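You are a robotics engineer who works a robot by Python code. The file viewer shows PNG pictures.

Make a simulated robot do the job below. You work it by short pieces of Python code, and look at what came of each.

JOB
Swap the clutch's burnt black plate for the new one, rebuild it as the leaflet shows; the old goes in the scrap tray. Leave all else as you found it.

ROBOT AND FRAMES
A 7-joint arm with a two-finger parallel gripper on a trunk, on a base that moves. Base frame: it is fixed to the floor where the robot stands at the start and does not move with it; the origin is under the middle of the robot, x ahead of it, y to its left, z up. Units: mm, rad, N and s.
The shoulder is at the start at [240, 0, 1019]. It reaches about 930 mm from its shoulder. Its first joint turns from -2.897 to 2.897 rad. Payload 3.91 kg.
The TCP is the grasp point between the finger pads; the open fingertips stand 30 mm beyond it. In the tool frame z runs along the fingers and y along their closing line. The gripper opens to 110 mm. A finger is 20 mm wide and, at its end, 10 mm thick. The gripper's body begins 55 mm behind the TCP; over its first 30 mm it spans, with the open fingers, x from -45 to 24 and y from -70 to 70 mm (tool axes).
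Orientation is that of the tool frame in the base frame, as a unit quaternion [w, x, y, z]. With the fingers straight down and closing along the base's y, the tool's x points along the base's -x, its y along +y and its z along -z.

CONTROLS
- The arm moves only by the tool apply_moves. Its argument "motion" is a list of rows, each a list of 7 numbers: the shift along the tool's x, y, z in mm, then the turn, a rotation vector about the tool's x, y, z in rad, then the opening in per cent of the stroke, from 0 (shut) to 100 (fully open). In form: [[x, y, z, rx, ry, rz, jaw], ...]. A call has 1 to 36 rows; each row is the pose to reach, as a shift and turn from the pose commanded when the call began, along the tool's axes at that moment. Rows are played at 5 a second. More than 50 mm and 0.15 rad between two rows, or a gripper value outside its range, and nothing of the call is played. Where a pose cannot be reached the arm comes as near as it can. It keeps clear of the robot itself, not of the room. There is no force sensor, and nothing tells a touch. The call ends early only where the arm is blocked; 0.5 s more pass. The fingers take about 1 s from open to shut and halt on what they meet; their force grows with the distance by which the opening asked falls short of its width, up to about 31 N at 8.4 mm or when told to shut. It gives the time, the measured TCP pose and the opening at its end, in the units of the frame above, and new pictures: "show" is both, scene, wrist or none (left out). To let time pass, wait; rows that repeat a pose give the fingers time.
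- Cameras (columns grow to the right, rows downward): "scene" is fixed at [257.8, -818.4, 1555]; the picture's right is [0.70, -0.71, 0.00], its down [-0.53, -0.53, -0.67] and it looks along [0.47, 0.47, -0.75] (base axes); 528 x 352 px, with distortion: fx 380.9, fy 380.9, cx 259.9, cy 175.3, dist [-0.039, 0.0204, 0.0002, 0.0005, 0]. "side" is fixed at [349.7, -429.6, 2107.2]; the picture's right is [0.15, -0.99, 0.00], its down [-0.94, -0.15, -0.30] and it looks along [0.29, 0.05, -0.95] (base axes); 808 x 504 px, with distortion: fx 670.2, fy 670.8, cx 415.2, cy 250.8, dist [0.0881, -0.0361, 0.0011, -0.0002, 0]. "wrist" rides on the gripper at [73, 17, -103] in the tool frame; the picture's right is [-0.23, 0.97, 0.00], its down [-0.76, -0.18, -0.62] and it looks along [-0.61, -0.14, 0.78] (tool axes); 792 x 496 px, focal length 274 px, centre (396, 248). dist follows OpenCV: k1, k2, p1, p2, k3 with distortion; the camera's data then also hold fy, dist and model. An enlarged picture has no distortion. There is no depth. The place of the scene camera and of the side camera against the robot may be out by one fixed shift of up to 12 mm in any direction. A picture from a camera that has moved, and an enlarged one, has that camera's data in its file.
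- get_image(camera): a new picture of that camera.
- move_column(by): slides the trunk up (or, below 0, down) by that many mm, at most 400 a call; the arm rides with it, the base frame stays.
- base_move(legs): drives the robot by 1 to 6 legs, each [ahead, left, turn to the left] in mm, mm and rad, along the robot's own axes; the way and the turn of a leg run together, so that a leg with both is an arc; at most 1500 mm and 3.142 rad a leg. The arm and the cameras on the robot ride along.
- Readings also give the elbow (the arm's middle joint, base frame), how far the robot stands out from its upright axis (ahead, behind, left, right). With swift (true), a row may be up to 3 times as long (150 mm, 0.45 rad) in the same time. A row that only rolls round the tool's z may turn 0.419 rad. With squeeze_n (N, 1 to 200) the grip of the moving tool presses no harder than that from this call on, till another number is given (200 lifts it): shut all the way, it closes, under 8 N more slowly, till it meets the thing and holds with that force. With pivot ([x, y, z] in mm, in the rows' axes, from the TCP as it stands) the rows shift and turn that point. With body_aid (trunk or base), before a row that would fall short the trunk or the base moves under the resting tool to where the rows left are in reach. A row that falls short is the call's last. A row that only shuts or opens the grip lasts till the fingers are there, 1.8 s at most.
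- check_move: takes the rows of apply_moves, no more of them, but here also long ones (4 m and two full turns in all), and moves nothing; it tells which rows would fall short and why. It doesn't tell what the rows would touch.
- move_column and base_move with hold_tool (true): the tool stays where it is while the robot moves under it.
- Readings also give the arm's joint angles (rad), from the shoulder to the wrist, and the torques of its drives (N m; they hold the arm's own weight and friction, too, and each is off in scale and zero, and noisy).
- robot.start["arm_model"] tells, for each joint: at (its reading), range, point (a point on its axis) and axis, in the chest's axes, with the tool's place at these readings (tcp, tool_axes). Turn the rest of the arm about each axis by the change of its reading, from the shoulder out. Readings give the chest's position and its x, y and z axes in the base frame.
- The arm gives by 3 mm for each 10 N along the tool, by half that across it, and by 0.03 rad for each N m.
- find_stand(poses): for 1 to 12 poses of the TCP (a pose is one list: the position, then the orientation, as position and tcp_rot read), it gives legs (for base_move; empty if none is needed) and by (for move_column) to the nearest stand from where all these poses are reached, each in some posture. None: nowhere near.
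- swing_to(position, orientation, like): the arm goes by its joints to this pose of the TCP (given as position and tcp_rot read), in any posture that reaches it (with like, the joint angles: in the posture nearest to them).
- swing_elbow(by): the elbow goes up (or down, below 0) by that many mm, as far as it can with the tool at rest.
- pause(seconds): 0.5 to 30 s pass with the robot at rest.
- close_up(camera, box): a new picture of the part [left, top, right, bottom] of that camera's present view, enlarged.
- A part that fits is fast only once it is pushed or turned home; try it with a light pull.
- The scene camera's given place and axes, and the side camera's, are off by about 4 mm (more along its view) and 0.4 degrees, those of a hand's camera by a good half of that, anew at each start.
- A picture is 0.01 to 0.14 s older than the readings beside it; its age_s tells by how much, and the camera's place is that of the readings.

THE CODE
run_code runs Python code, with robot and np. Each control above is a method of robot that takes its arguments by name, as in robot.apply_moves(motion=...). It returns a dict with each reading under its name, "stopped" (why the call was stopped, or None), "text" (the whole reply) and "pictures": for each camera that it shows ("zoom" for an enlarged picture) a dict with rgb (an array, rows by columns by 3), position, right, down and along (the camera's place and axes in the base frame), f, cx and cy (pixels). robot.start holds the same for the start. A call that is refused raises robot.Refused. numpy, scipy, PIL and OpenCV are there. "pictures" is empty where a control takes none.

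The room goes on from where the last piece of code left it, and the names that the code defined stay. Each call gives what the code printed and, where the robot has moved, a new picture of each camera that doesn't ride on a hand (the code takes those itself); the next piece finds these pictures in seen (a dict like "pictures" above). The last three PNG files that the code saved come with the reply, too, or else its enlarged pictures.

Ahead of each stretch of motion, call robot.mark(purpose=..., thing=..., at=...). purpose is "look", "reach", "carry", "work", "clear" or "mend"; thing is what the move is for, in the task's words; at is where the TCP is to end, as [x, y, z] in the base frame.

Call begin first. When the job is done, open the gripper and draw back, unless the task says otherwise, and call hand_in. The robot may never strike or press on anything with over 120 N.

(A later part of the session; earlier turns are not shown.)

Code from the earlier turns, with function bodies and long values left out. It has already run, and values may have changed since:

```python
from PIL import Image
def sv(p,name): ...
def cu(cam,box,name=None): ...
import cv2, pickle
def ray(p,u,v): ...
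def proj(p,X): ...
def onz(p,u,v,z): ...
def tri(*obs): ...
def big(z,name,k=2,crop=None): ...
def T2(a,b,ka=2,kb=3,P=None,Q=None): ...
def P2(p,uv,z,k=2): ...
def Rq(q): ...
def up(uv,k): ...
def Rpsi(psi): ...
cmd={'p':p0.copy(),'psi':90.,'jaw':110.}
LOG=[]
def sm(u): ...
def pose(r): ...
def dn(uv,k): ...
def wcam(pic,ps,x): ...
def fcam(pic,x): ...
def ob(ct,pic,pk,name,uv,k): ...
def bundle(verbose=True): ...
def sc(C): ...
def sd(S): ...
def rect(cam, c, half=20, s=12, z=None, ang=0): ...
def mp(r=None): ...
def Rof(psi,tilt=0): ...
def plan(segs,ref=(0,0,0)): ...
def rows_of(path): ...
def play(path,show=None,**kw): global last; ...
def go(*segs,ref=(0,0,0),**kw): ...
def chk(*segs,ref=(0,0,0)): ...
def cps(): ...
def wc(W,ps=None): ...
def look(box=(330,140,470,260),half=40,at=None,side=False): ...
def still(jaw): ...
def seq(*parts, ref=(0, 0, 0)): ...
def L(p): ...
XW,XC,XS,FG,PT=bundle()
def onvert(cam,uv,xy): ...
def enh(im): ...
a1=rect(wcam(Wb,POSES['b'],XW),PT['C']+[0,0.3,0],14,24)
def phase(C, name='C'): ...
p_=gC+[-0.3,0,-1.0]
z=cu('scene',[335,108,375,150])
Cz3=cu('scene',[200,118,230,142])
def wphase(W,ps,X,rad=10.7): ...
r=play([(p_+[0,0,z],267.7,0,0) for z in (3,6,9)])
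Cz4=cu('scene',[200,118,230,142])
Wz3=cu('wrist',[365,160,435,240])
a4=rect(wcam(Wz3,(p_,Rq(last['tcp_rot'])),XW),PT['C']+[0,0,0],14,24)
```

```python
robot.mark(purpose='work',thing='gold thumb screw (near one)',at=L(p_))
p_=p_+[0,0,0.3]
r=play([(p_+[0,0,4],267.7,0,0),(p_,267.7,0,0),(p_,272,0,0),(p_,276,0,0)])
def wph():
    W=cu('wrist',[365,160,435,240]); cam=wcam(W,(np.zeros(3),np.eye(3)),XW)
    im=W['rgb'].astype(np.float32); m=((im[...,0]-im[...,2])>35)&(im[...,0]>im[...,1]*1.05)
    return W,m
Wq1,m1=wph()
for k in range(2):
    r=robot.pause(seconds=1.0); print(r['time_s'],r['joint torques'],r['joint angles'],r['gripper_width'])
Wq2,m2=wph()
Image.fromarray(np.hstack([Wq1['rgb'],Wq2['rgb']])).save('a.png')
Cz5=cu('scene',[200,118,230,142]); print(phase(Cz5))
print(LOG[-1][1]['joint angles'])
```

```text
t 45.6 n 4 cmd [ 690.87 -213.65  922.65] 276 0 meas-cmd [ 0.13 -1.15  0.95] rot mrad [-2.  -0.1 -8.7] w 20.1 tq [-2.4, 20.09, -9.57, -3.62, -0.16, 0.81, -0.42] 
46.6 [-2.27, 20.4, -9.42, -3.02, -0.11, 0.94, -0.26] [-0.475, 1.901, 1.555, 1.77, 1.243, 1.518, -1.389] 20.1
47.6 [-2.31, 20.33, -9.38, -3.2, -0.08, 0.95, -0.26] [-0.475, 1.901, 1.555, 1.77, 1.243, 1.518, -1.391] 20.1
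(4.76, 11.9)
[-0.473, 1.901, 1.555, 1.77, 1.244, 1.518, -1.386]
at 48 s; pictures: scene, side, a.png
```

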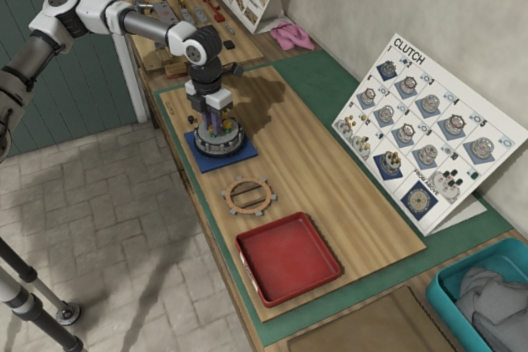

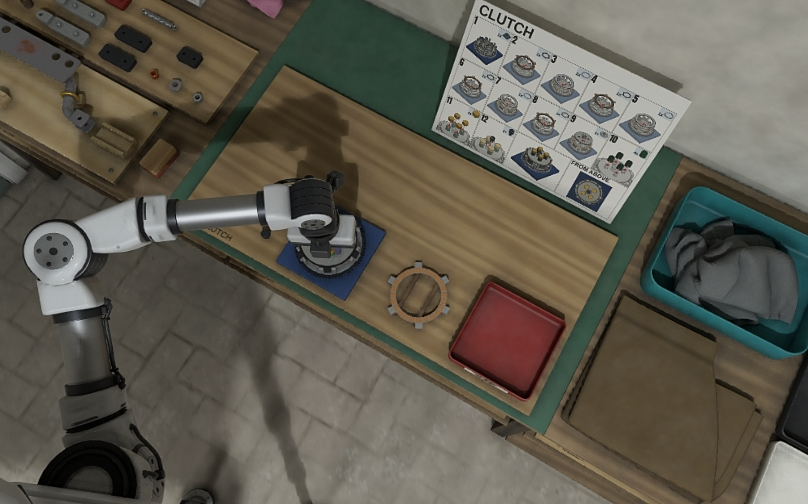

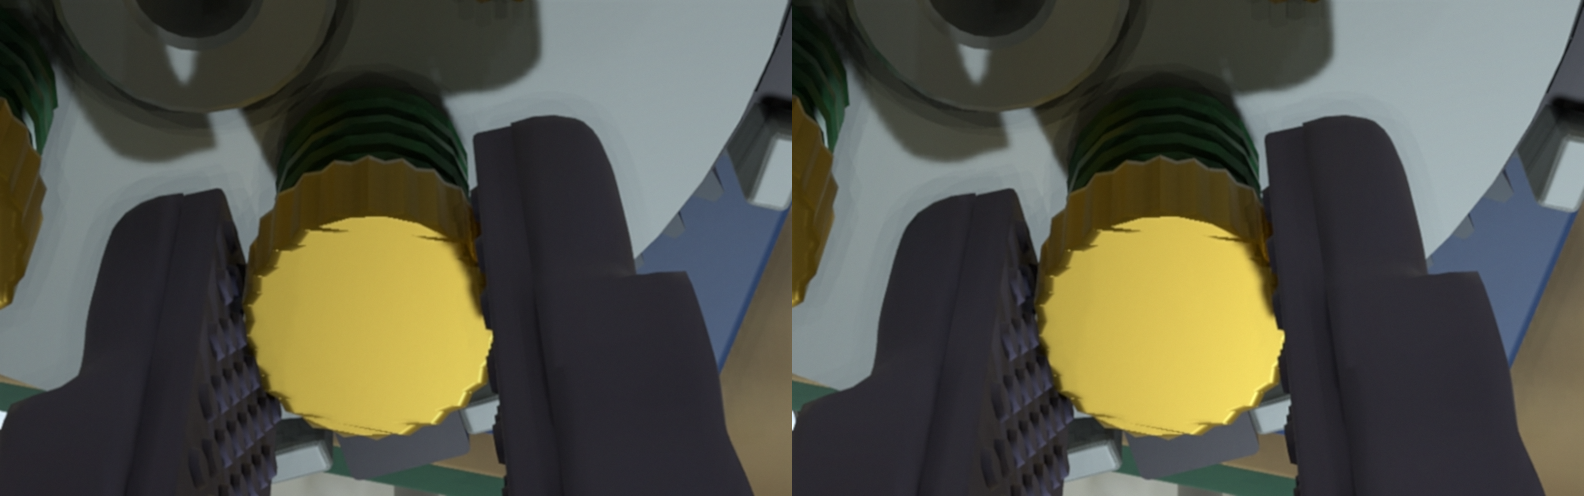

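```python
def gray(W): return cv2.GaussianBlur(W['rgb'].astype(np.float32).mean(2),(0,0),1.0)
def shift(g1,g2,box):
    x0,y0,x1,y1=box; a=g1[y0:y1,x0:x1]; b=g2[y0:y1,x0:x1]
    Wm=np.eye(2,3,dtype=np.float32); cc,Wm=cv2.findTransformECC(a,b,Wm,cv2.MOTION_TRANSLATION,(3,100,1e-6),None,1); return Wm[:,2],round(cc,4)
g1,g2=gray(Wq1),gray(Wq2)
print('cap near rim',shift(g1,g2,(320,150,420,180)),'cap far rim',shift(g1,g2,(385,405,440,440)),'finger',shift(g1,g2,(480,105,600,160)),'boss',shift(g1,g2,(140,5,300,120)),'lug',shift(g1,g2,(730,100,790,215)))
print('px per mm',Wq1['f']/150)
```

```text
cap near rim (array([-0.25, -0.09], dtype=float32), 0.9988) cap far rim (array([-0.41, -0.02], dtype=float32), 0.9814) finger (array([-0.3 ,  0.08], dtype=float32), 0.9979) boss (array([ 0.5 , -0.91], dtype=float32), 0.9956) lug (array([-1.21,  1.76], dtype=float32), 0.9974)
px per mm 11.328666666666667
at 48 s; pictures: none, as the robot has not moved
```

```python
def capspin(Wa_,Wb_):
    # turn of the cap against the fingers between two wrist zooms, degrees (mod 15), from the teeth of the near rim
    out=[]
    for W in (Wa_,Wb_):
        cam=wcam(W,(np.zeros(3),np.eye(3)),XW); th=np.radians(np.arange(-38,38,0.25)); pr=[]
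        for z in (22,24,26):
            uv=proj(cam,np.stack([10.7*np.cos(th),10.7*np.sin(th),0*th+z],1)).astype(np.float32)
            pr.append(cv2.remap(W['rgb'].astype(np.float32)[...,0],uv[None,:,0],uv[None,:,1],cv2.INTER_CUBIC)[0])
        p=np.mean(pr,0); w=np.hanning(len(p)); p=p-np.average(p,weights=w); z=np.sum(p*w*np.exp(1j*24*th))
        out.append((round(float(np.degrees(np.angle(z))/24),2),round(float(abs(z)/w.sum()),2)))
    return out
robot.mark(purpose='work',thing='gold thumb screw (near one)',at=L(p_))
r=play([(p_,276.4+k*0.3,0,0) for k in range(1,37)])
Wq3,_=wph(); Cz6=cu('scene',[200,118,230,142]); print(phase(Cz6),capspin(Wq2,Wq3))
Image.fromarray(np.hstack([Wq2['rgb'],Wq3['rgb']])).save('a.png'); big(Cz6,'b.png',2)
```

```text
t 54.8 n 36 cmd [ 690.87 -213.65  922.65] 287.2 0 meas-cmd [-0.27 -1.15  0.95] rot mrad [ -3.66  -2.58 -15.27] w 20.3 tq [-1.57, 20.27, -8.92, -2.48, -0.73, 1.12, -0.34] 
(-2.63, 14.4) [(-2.28, 0.85), (-0.18, 0.67)]
at 55 s; pictures: scene, side, a.png, b.png
```

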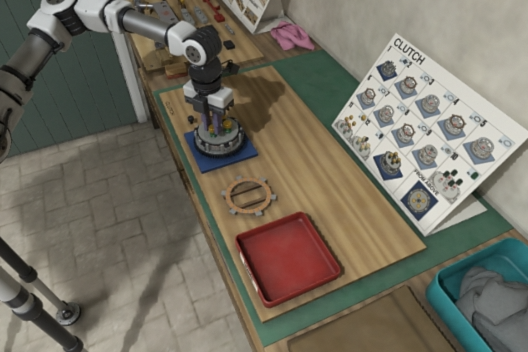

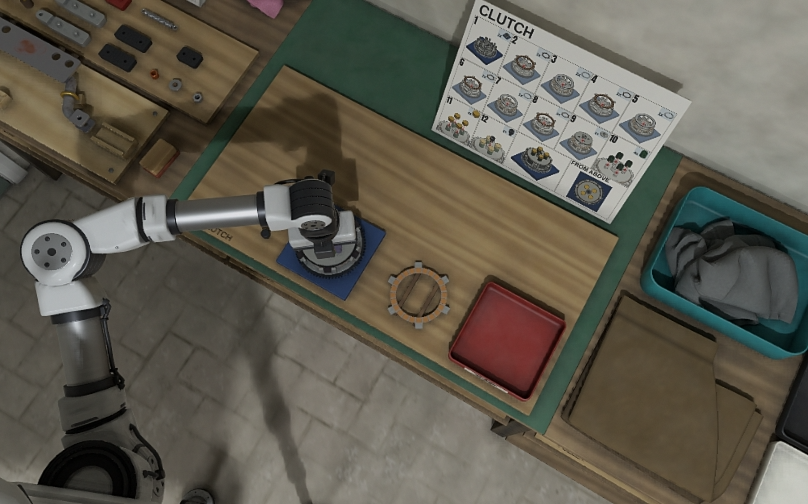

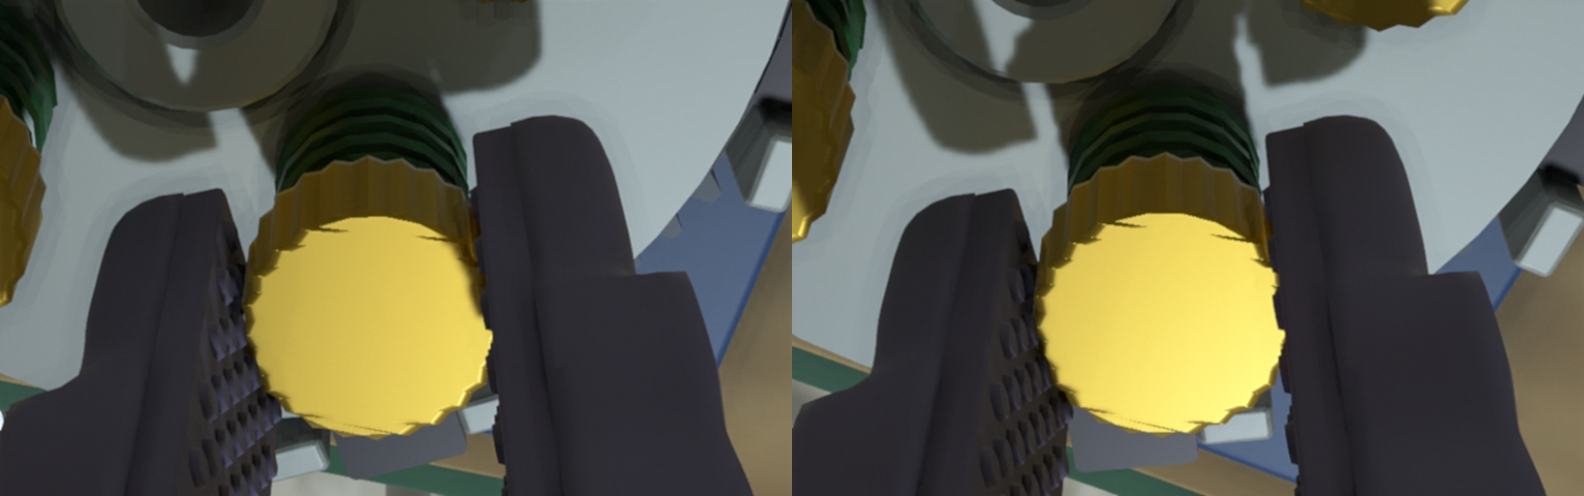

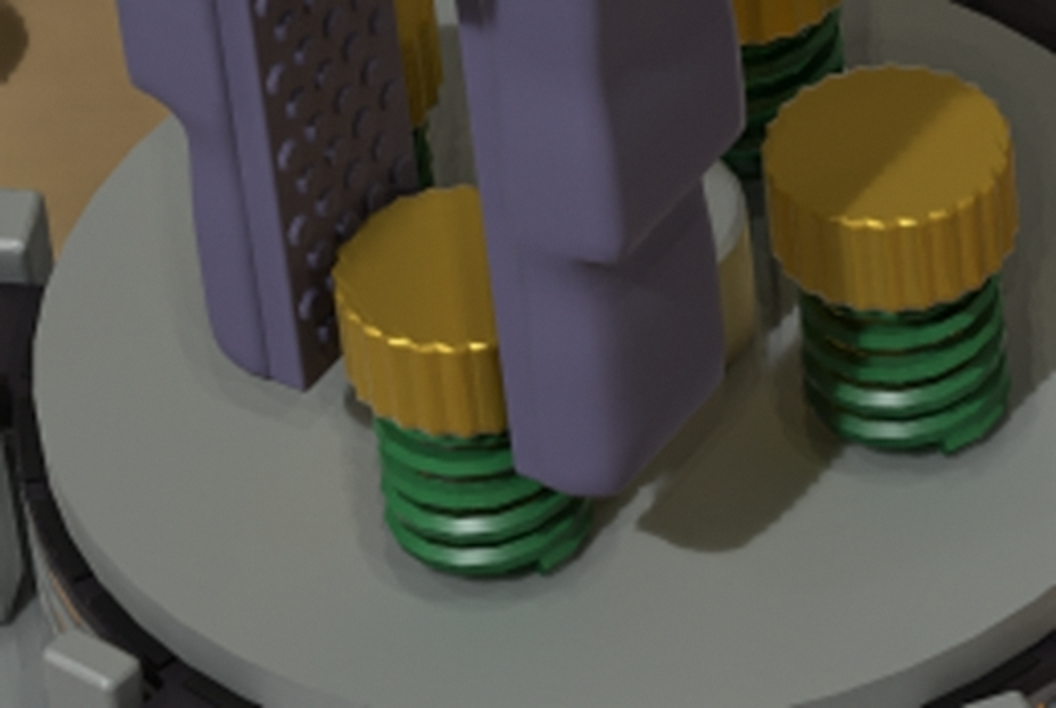

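```python
robot.mark(purpose='work',thing='gold thumb screw (near one)',at=L(p_))
r=play([(p_,287.2+k*0.4,0,0) for k in range(1,26)])
Wq4,_=wph(); Cz7=cu('scene',[200,118,230,142]); print(phase(Cz7),capspin(Wq3,Wq4))
Image.fromarray(np.hstack([Wq3['rgb'],Wq4['rgb']])).save('a.png'); big(Cz7,'b.png',2)
```

```text
t 60.2 n 25 cmd [ 690.87 -213.65  922.65] 297.2 0 meas-cmd [-0.27 -1.15  1.05] rot mrad [ 0.    0.   -6.59] w 20.3 tq [-0.86, 20.48, -9.17, -2.37, -0.63, 1.1, -0.26] 
(6.95, 11.7) [(-0.18, 0.67), (0.52, 0.93)]
at 60 s; pictures: scene, side, a.png, b.png
```

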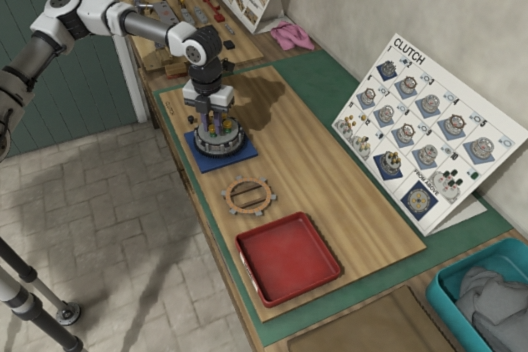

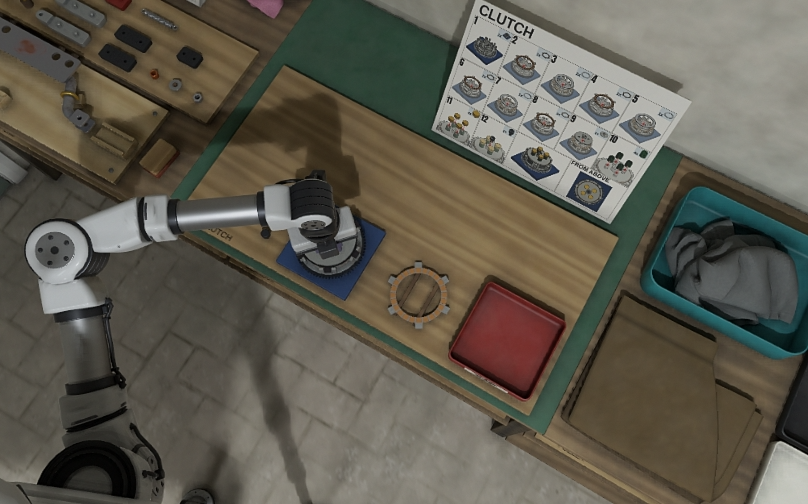

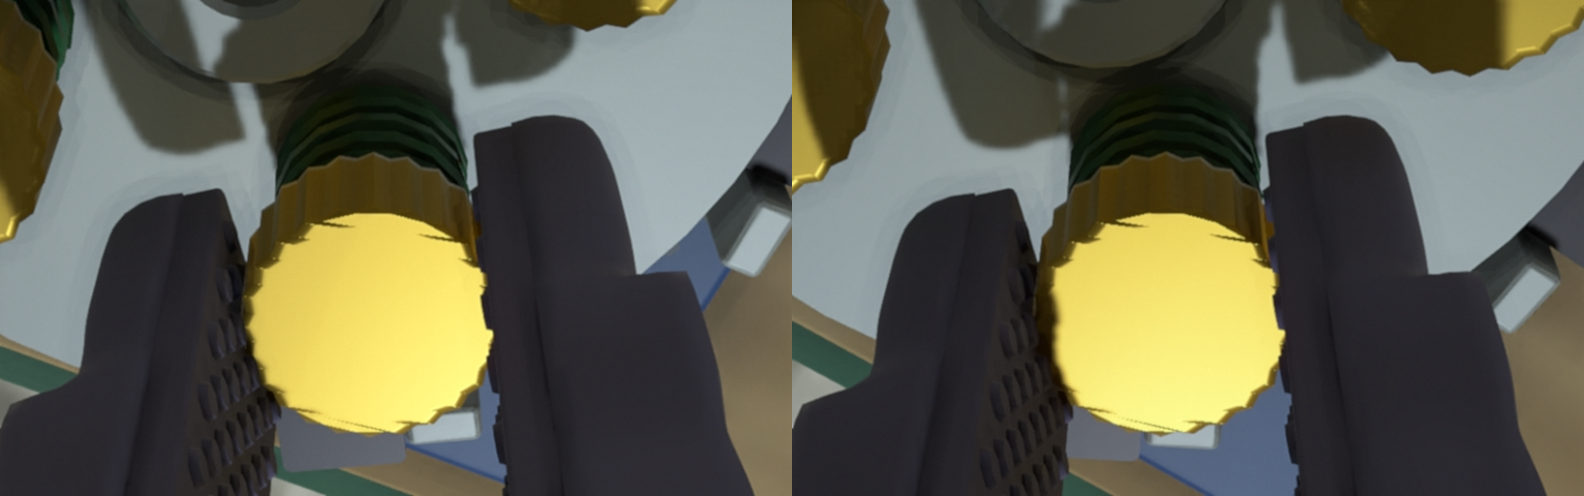

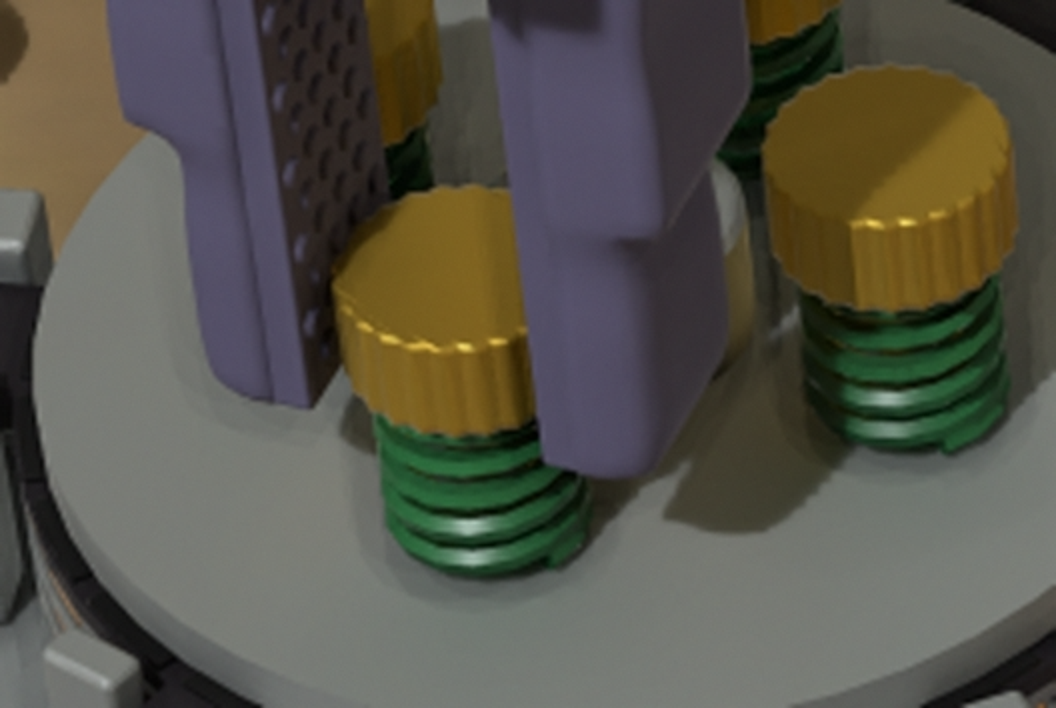

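```python
robot.mark(purpose='work',thing='gold thumb screw (near one)',at=L(p_))
ang=297.2+np.cumsum(np.linspace(0.5,2.2,25))
r=play([(p_,a,0,0) for a in ang])
Wq5,_=wph(); Cz8=cu('scene',[200,118,230,142]); print(phase(Cz8),capspin(Wq4,Wq5))
Image.fromarray(np.hstack([Wq4['rgb'],Wq5['rgb']])).save('a.png'); big(Cz8,'b.png',2)
```

```text
t 66.1 n 25 cmd [ 690.87 -213.65  922.65] 331.0 0 meas-cmd [-0.27 -1.15  1.05] rot mrad [ 1.01 -1.72 -0.43] w 20.3 tq [-0.57, 18.79, -8.82, -2.38, 0.05, 0.0, -0.05] 
(-3.01, 9.9) [(0.52, 0.93), (0.76, 0.96)]
at 66 s; pictures: scene, side, a.png, b.png
```

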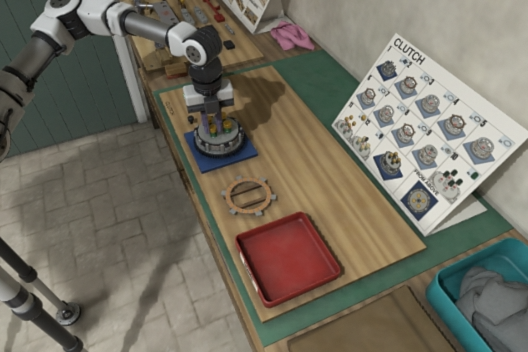

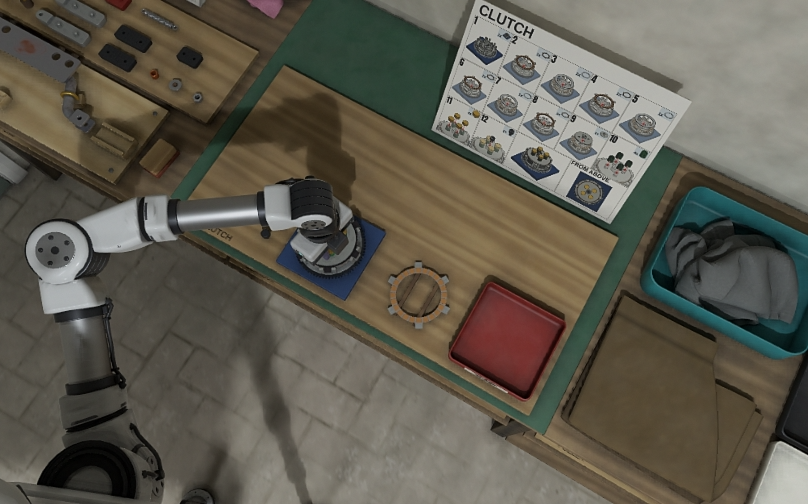

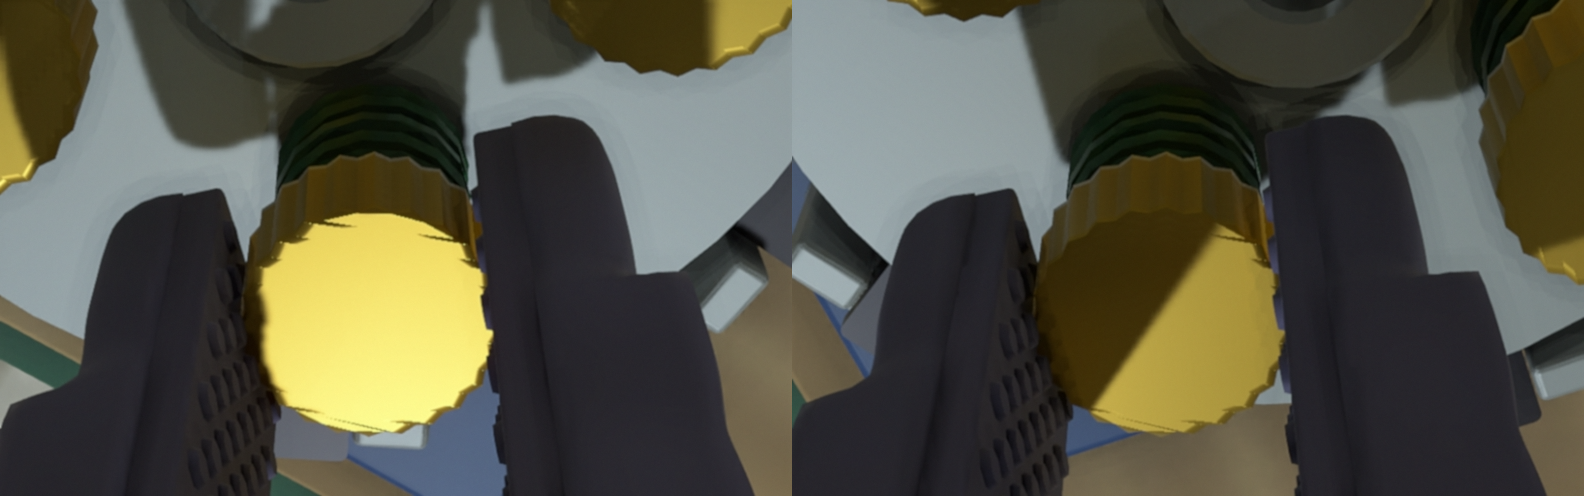

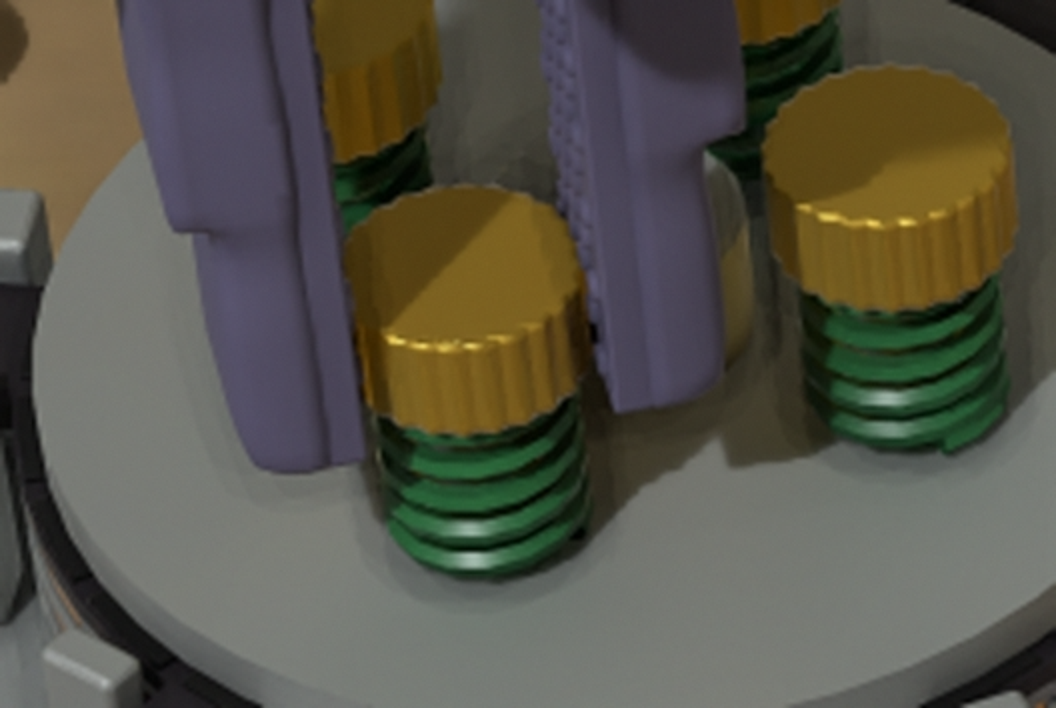

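```python
print(last['text'])
robot.mark(purpose='work',thing='gold thumb screw (near one)',at=L(p_+[0,0,1.5]))
r=go(dict(psi=364,p=p_+[0,0,1.5],n=4))
Cz9=cu('scene',[200,118,230,142]); big(Cz9,'b.png',2); print(r['text'])
```

```text
time_s: 66.1
position: [690.6, -214.8, 923.7]
tcp_rot: [0.0, 0.862, 0.507, 0.001]
gripper_width: 20.3
joint angles: [-0.471, 1.88, 1.541, 1.77, 1.264, 1.538, -2.361]
joint torques: [-0.57, 18.79, -8.82, -2.38, 0.05, 0.0, -0.05]
elbow: [562.6, 121.2, 1130.9]
joints allow a turn about the tool's z of: [5.411, -0.698]
trunk travel left (down, up): [-534.0, 149.0]
robot x, y, heading: [1.7, 0.4, 0.003]
stands out: [766.0, 340.0, 340.0, 340.0]
chest position: [140.6, -0.0, 1018.4]
chest axes: [[1.0, 0.0, 0.0001], [0.0, 1.0, 0.0], [-0.0001, 0.0, 1.0]]
t 67.3 n 4 cmd [ 690.87 -213.65  924.15] 364.0 0.0 meas-cmd [-0.17 -1.15 -0.35] rot mrad [0.   0.   0.88] w 20.3 tq [-1.3, 20.31, -8.83, -3.82, 0.05, 0.43, -0.07] 
time_s: 67.3
position: [690.7, -214.8, 923.8]
tcp_rot: [0.0, 0.682, 0.732, 0.0]
gripper_width: 20.3
joint angles: [-0.471, 1.943, 1.592, 1.77, 1.21, 1.48, -2.918]
joint torques: [-1.3, 20.31, -8.83, -3.82, 0.05, 0.43, -0.07]
elbow: [556.2, 122.4, 1150.2]
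joints allow a turn about the tool's z of: [5.934, -0.175]
trunk travel left (down, up): [-534.0, 149.0]
robot x, y, heading: [1.7, 0.4, 0.003]
stands out: [748.0, 340.0, 340.0, 340.0]
chest position: [140.7, -0.0, 1018.3]
chest axes: [[1.0, 0.0001, 0.0001], [-0.0001, 1.0, 0.0001], [-0.0001, -0.0001, 1.0]]
at 67 s; pictures: scene, side, b.png
```

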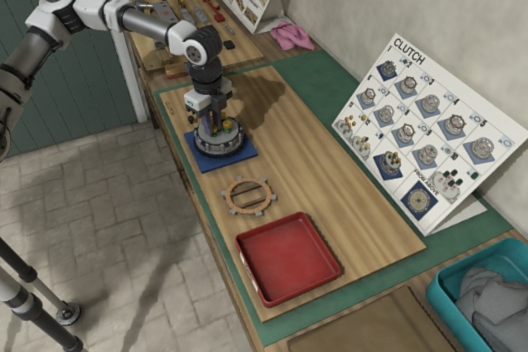

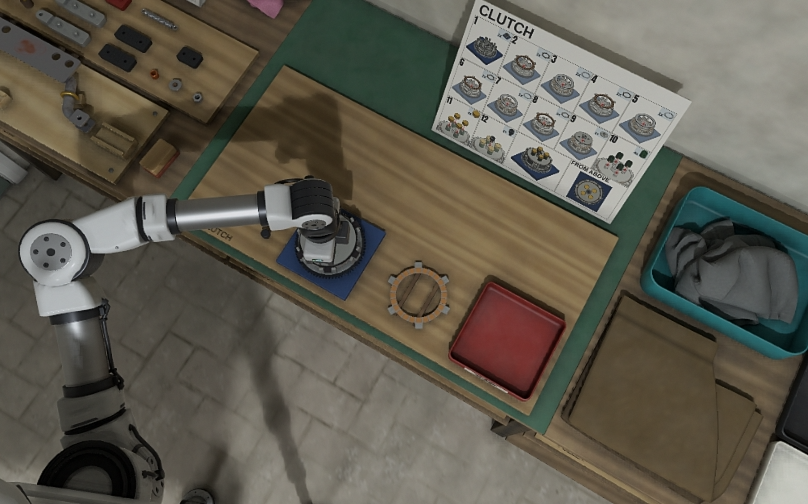

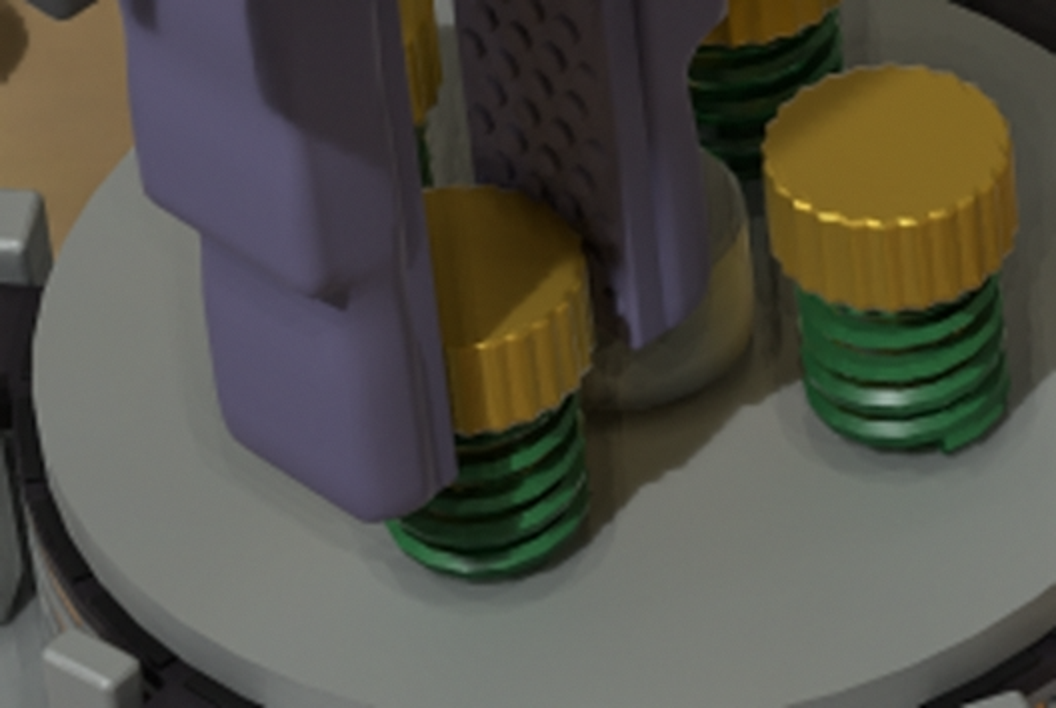

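```python
def roll(p,a0,a1,jaw,step=23.5,p1=None):
    n=int(np.ceil(abs(a1-a0)/step))+1
    w=np.ones(n); w[0]=w[-1]=0.5; f=np.cumsum(w)/w.sum()
    return [(np.array(p,float) if p1 is None else np.array(p)+(np.array(p1)-np.array(p))*u,a0+(a1-a0)*u,jaw,0) for u in f]
q=cmd['p'].copy()
robot.mark(purpose='work',thing='gold thumb screw (near one)',at=L(q))
r=play(still(27)+roll(q,364,31,27))
W,C=look()
```

```text
t 71.5 n 17 cmd [ 690.87 -213.65  924.15] 31.0 0 meas-cmd [-0.27 -0.55 -0.35] rot mrad [-1.51  5.45 -5.82] w 27.3 tq [-0.74, 20.81, -10.34, -0.94, -0.07, 0.22, -0.05]
at 72 s; pictures: scene, side, a.png, b.png
```

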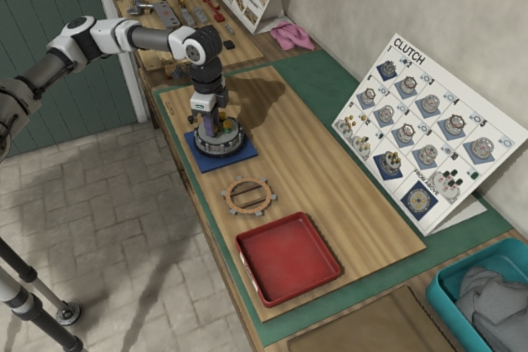

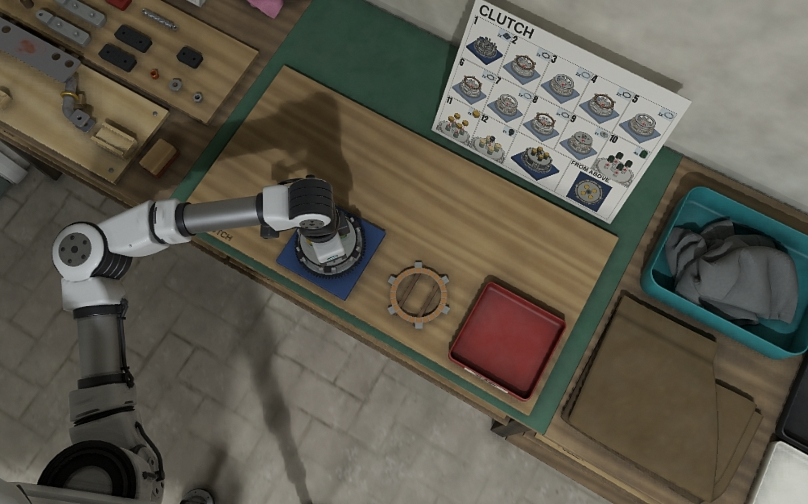

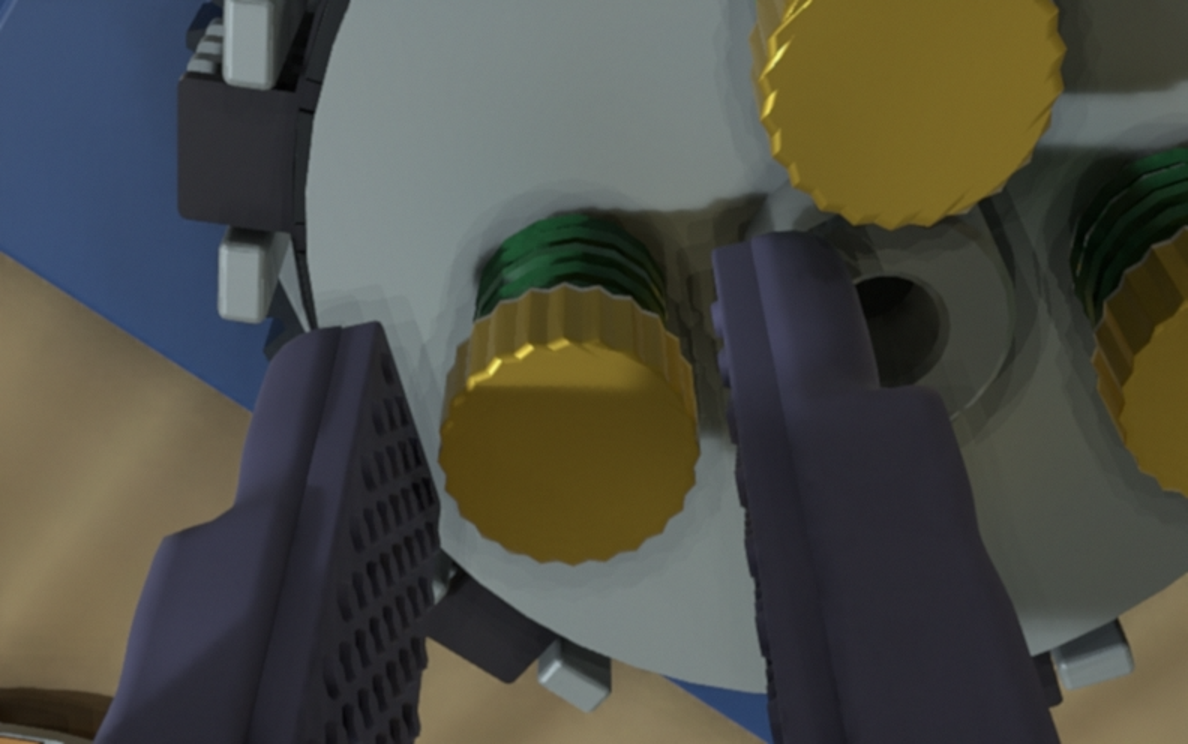

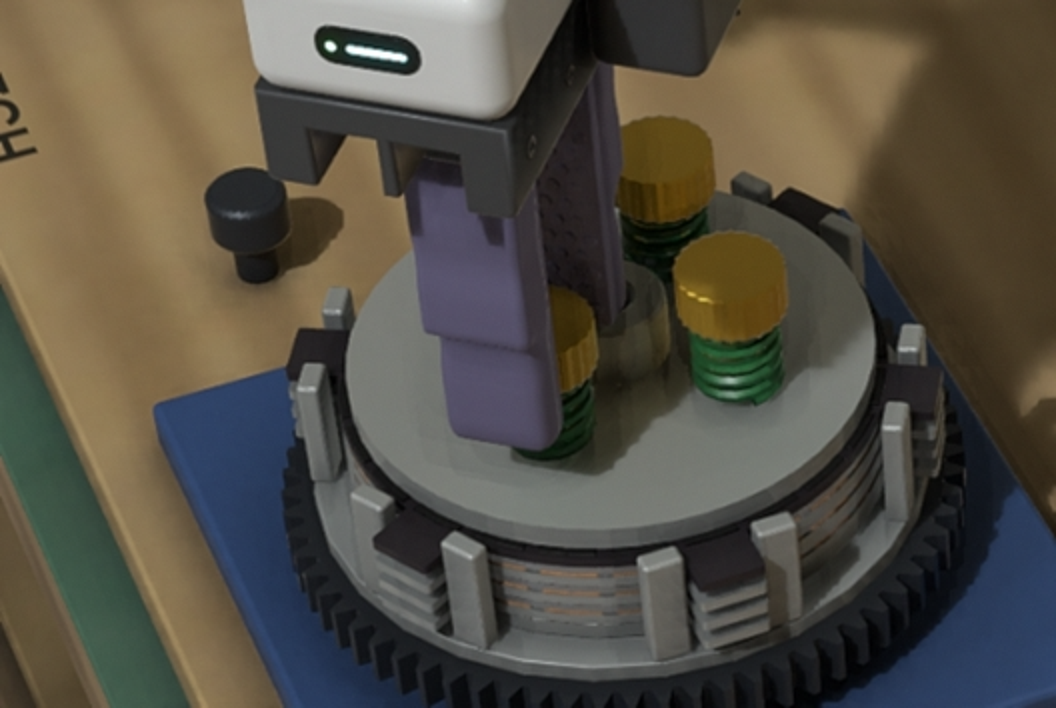

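```python
robot.mark(purpose='work',thing='gold thumb screw (near one)',at=L(q+[0,0,2.5]))
q2=q+[0,0,2.5]
r=play(still(0)+[(q2,36,0,0)]+roll(q2,36,204,0))
Cz9=cu('scene',[200,118,230,142]); big(Cz9,'c.png',2); W,C=look()
```

```text
t 74.7 n 11 cmd [ 690.87 -213.65  926.65] 204.0 0 meas-cmd [ 0.63  0.75 -2.55] rot mrad [ 1.68 -1.09 -0.25] w 20.1 tq [-1.98, 23.59, -13.61, -3.55, -0.17, 0.6, -0.04]
at 75 s; pictures: scene, side, c.png, a.png, b.png
```

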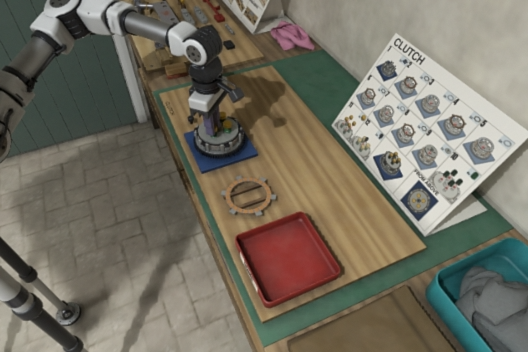

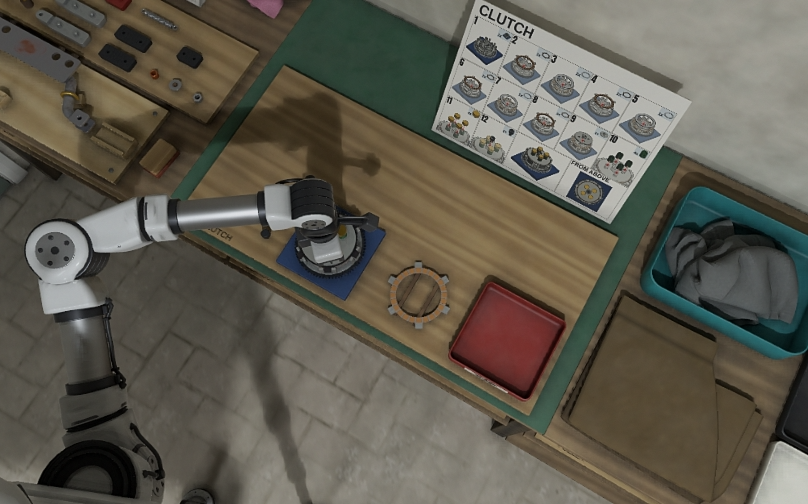

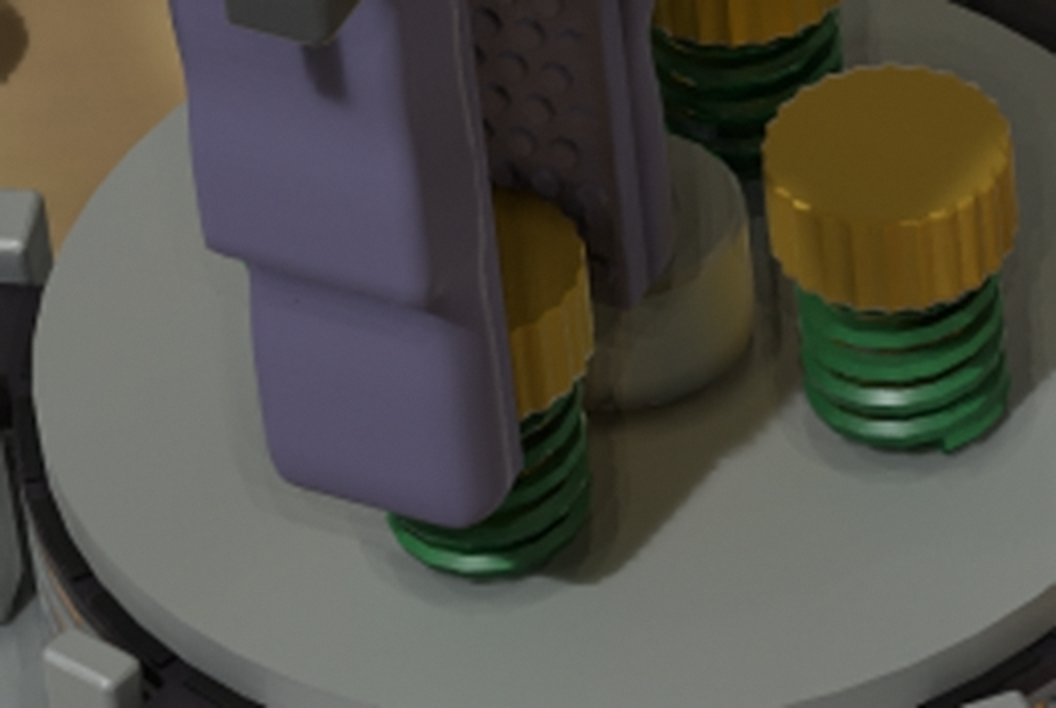

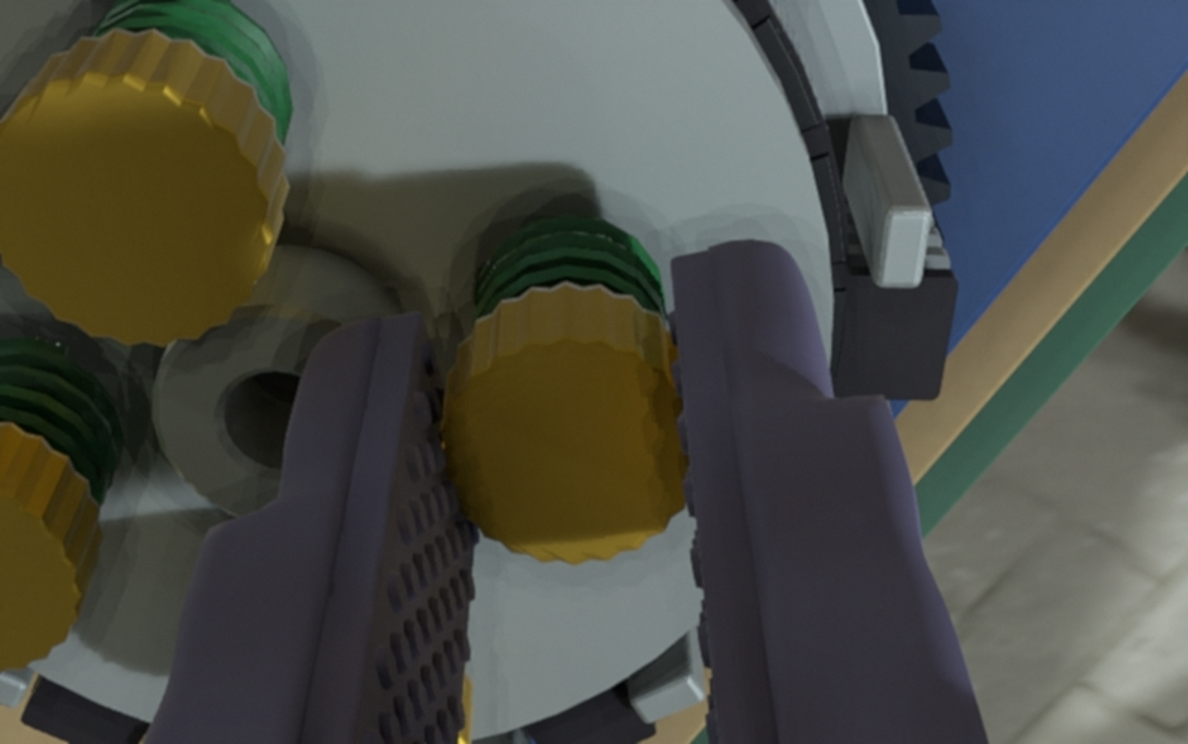

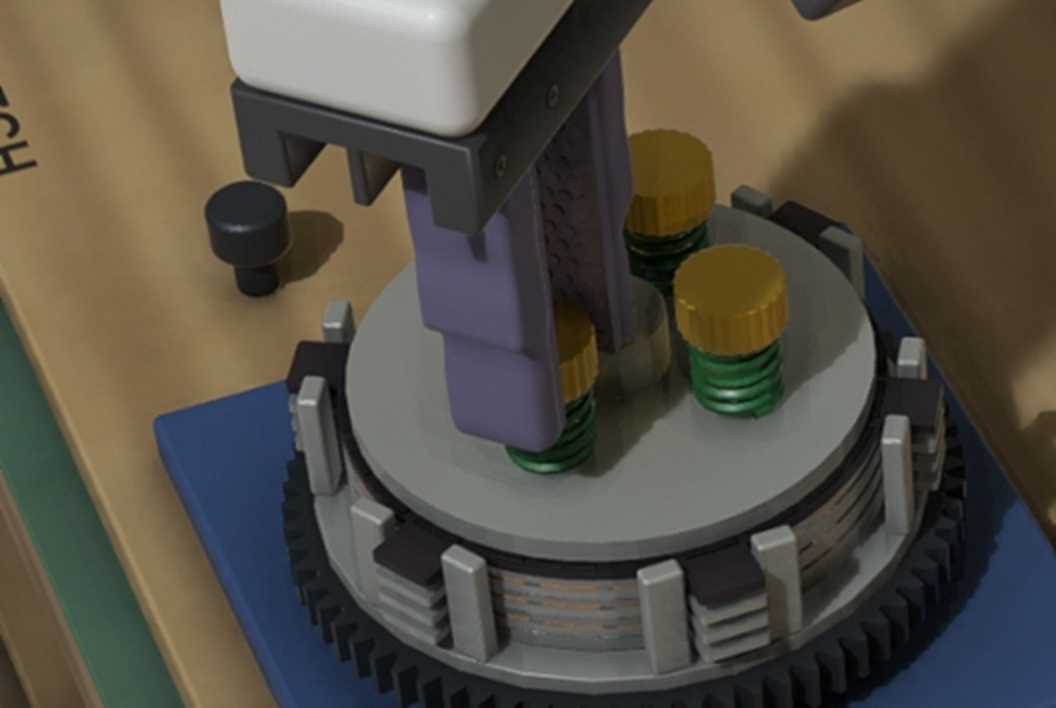

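```python
robot.mark(purpose='work',thing='gold thumb screw (near one)',at=L(q2))
r=play(roll(q2,204,367,0))
Cz9=cu('scene',[200,118,230,142]); big(Cz9,'c.png',2); W,C=look()
```

```text
t 76.8 n 8 cmd [ 690.87 -213.65  926.65] 367.0 0 meas-cmd [ 0.23  1.15 -2.75] rot mrad [-2.82 -0.17  2.31] w 20.1 tq [-0.82, 22.27, -11.4, -4.96, 0.1, 0.0, -0.02]
at 77 s; pictures: scene, side, c.png, a.png, b.png
```

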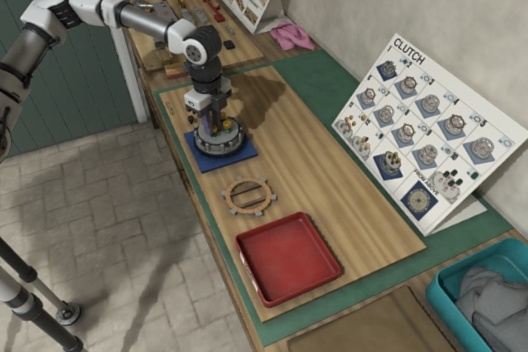

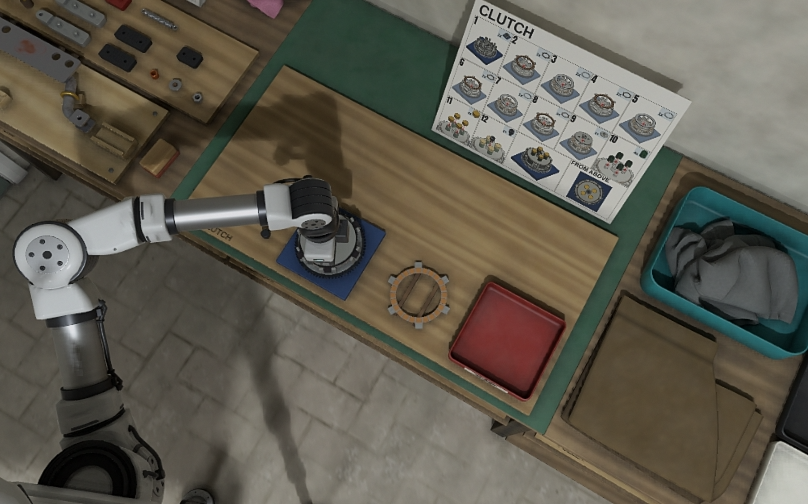

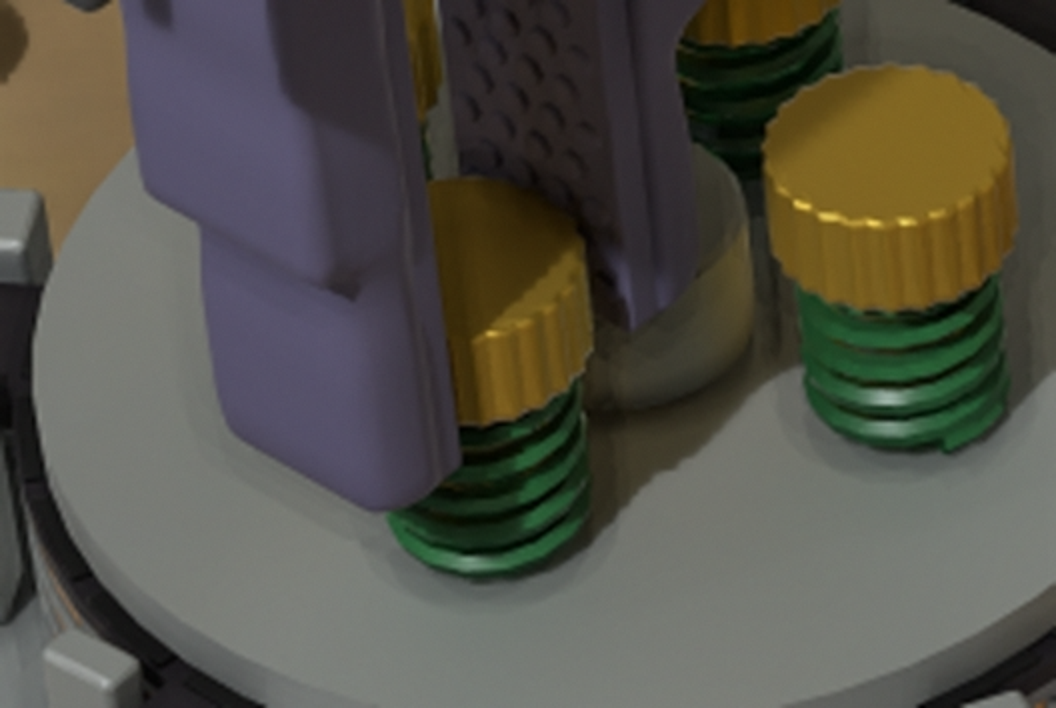

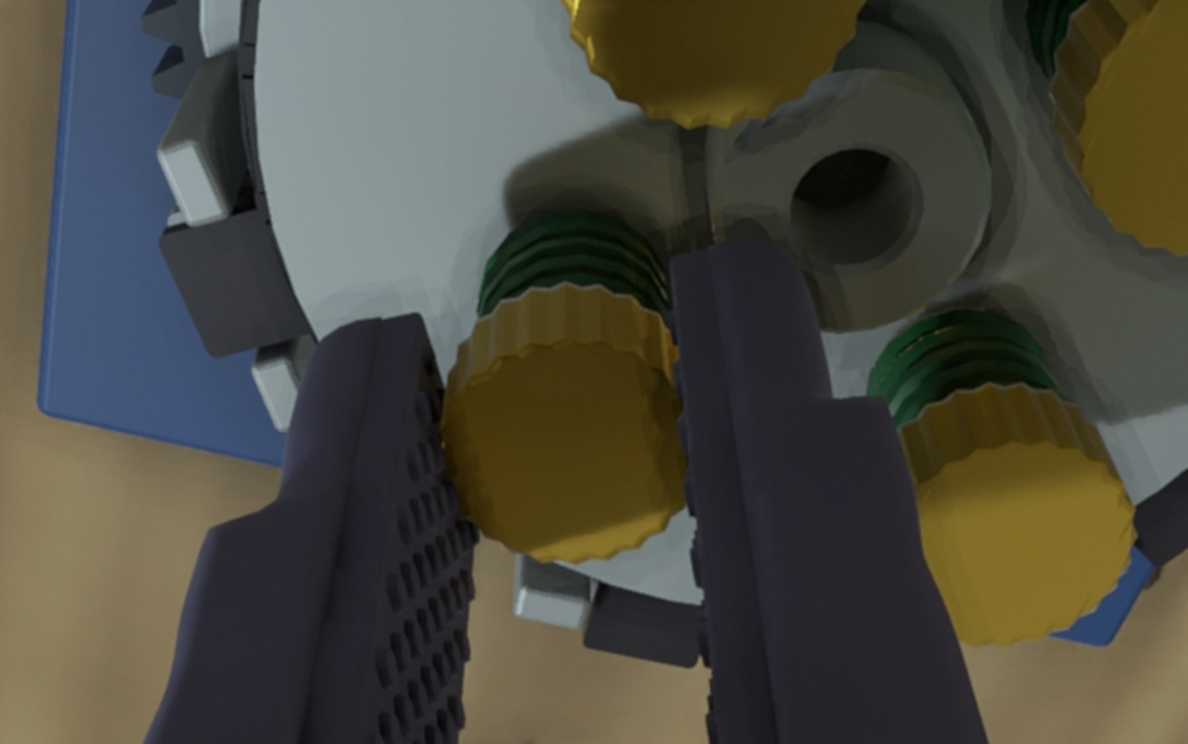

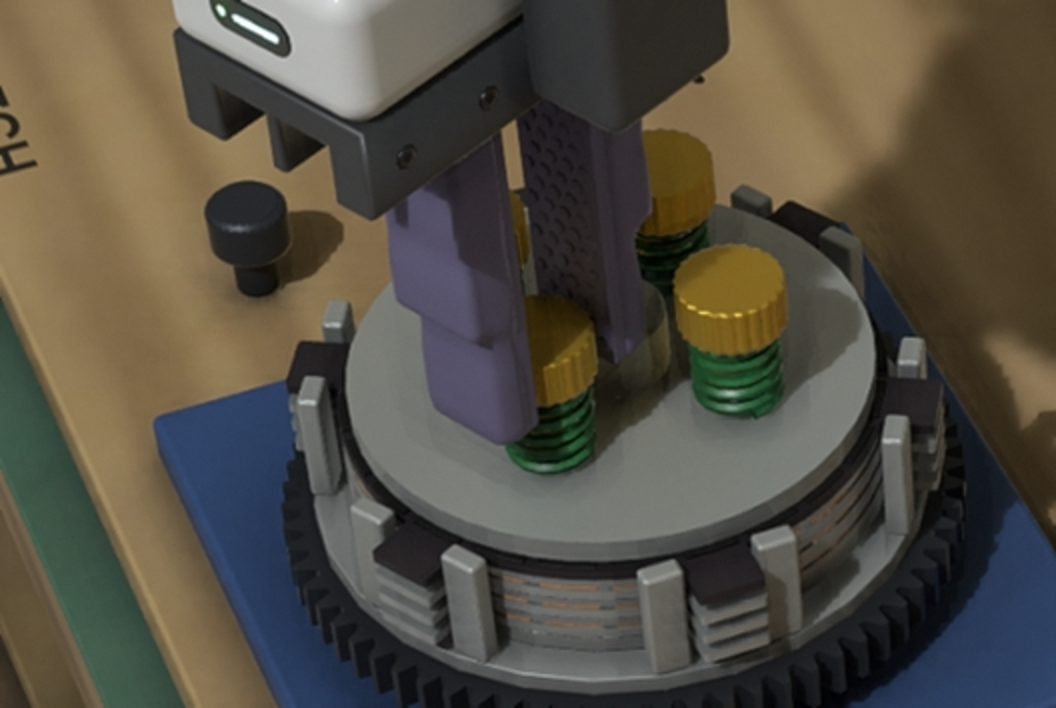

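```python
Cref=Cz9
def rewind(p,a1=31,jaw=27):
    a0=cmd['psi']; path=still(jaw)
    rr=roll(cmd['p'],a0,a1,jaw)
    rr[-1]=(np.array(p,float),a1,jaw,0) if abs(rr[-1][1]-rr[-2][1])<8.5 else rr[-1]
    if not np.allclose(rr[-1][0],p): rr=roll(cmd['p'],a0,a1+5*np.sign(a0-a1),jaw)+[(np.array(p,float),a1,jaw,0)]
    return path+rr
def stroke(p,lift,a0=31,a1=367):
    s=np.sign(a1-a0); p2=np.array(p)+[0,0,lift]
    return [(np.array(p,float),a0,0,0),(p2,a0+5*s,0,0)]+roll(p2,a0+5*s,a1,0)
q=q+[0,0,1.0]
robot.mark(purpose='work',thing='gold thumb screw (near one)',at=L(q+[0,0,2.5]))
path=rewind(q)+stroke(q,2.5); print(len(path))
r=play(path)
Cz9=cu('scene',[200,118,230,142]); big(Cz9,'c.png',2); W,C=look()
```

```text
36
t 85.3 n 36 cmd [ 690.87 -213.65  927.65] 367.0 0 meas-cmd [-0.77  0.85 -0.95] rot mrad [ 0.    0.   -3.33] w 20.1 tq [-0.29, 22.4, -11.75, -5.28, 0.02, 0.13, 0.01]
at 85 s; pictures: scene, side, c.png, a.png, b.png
```

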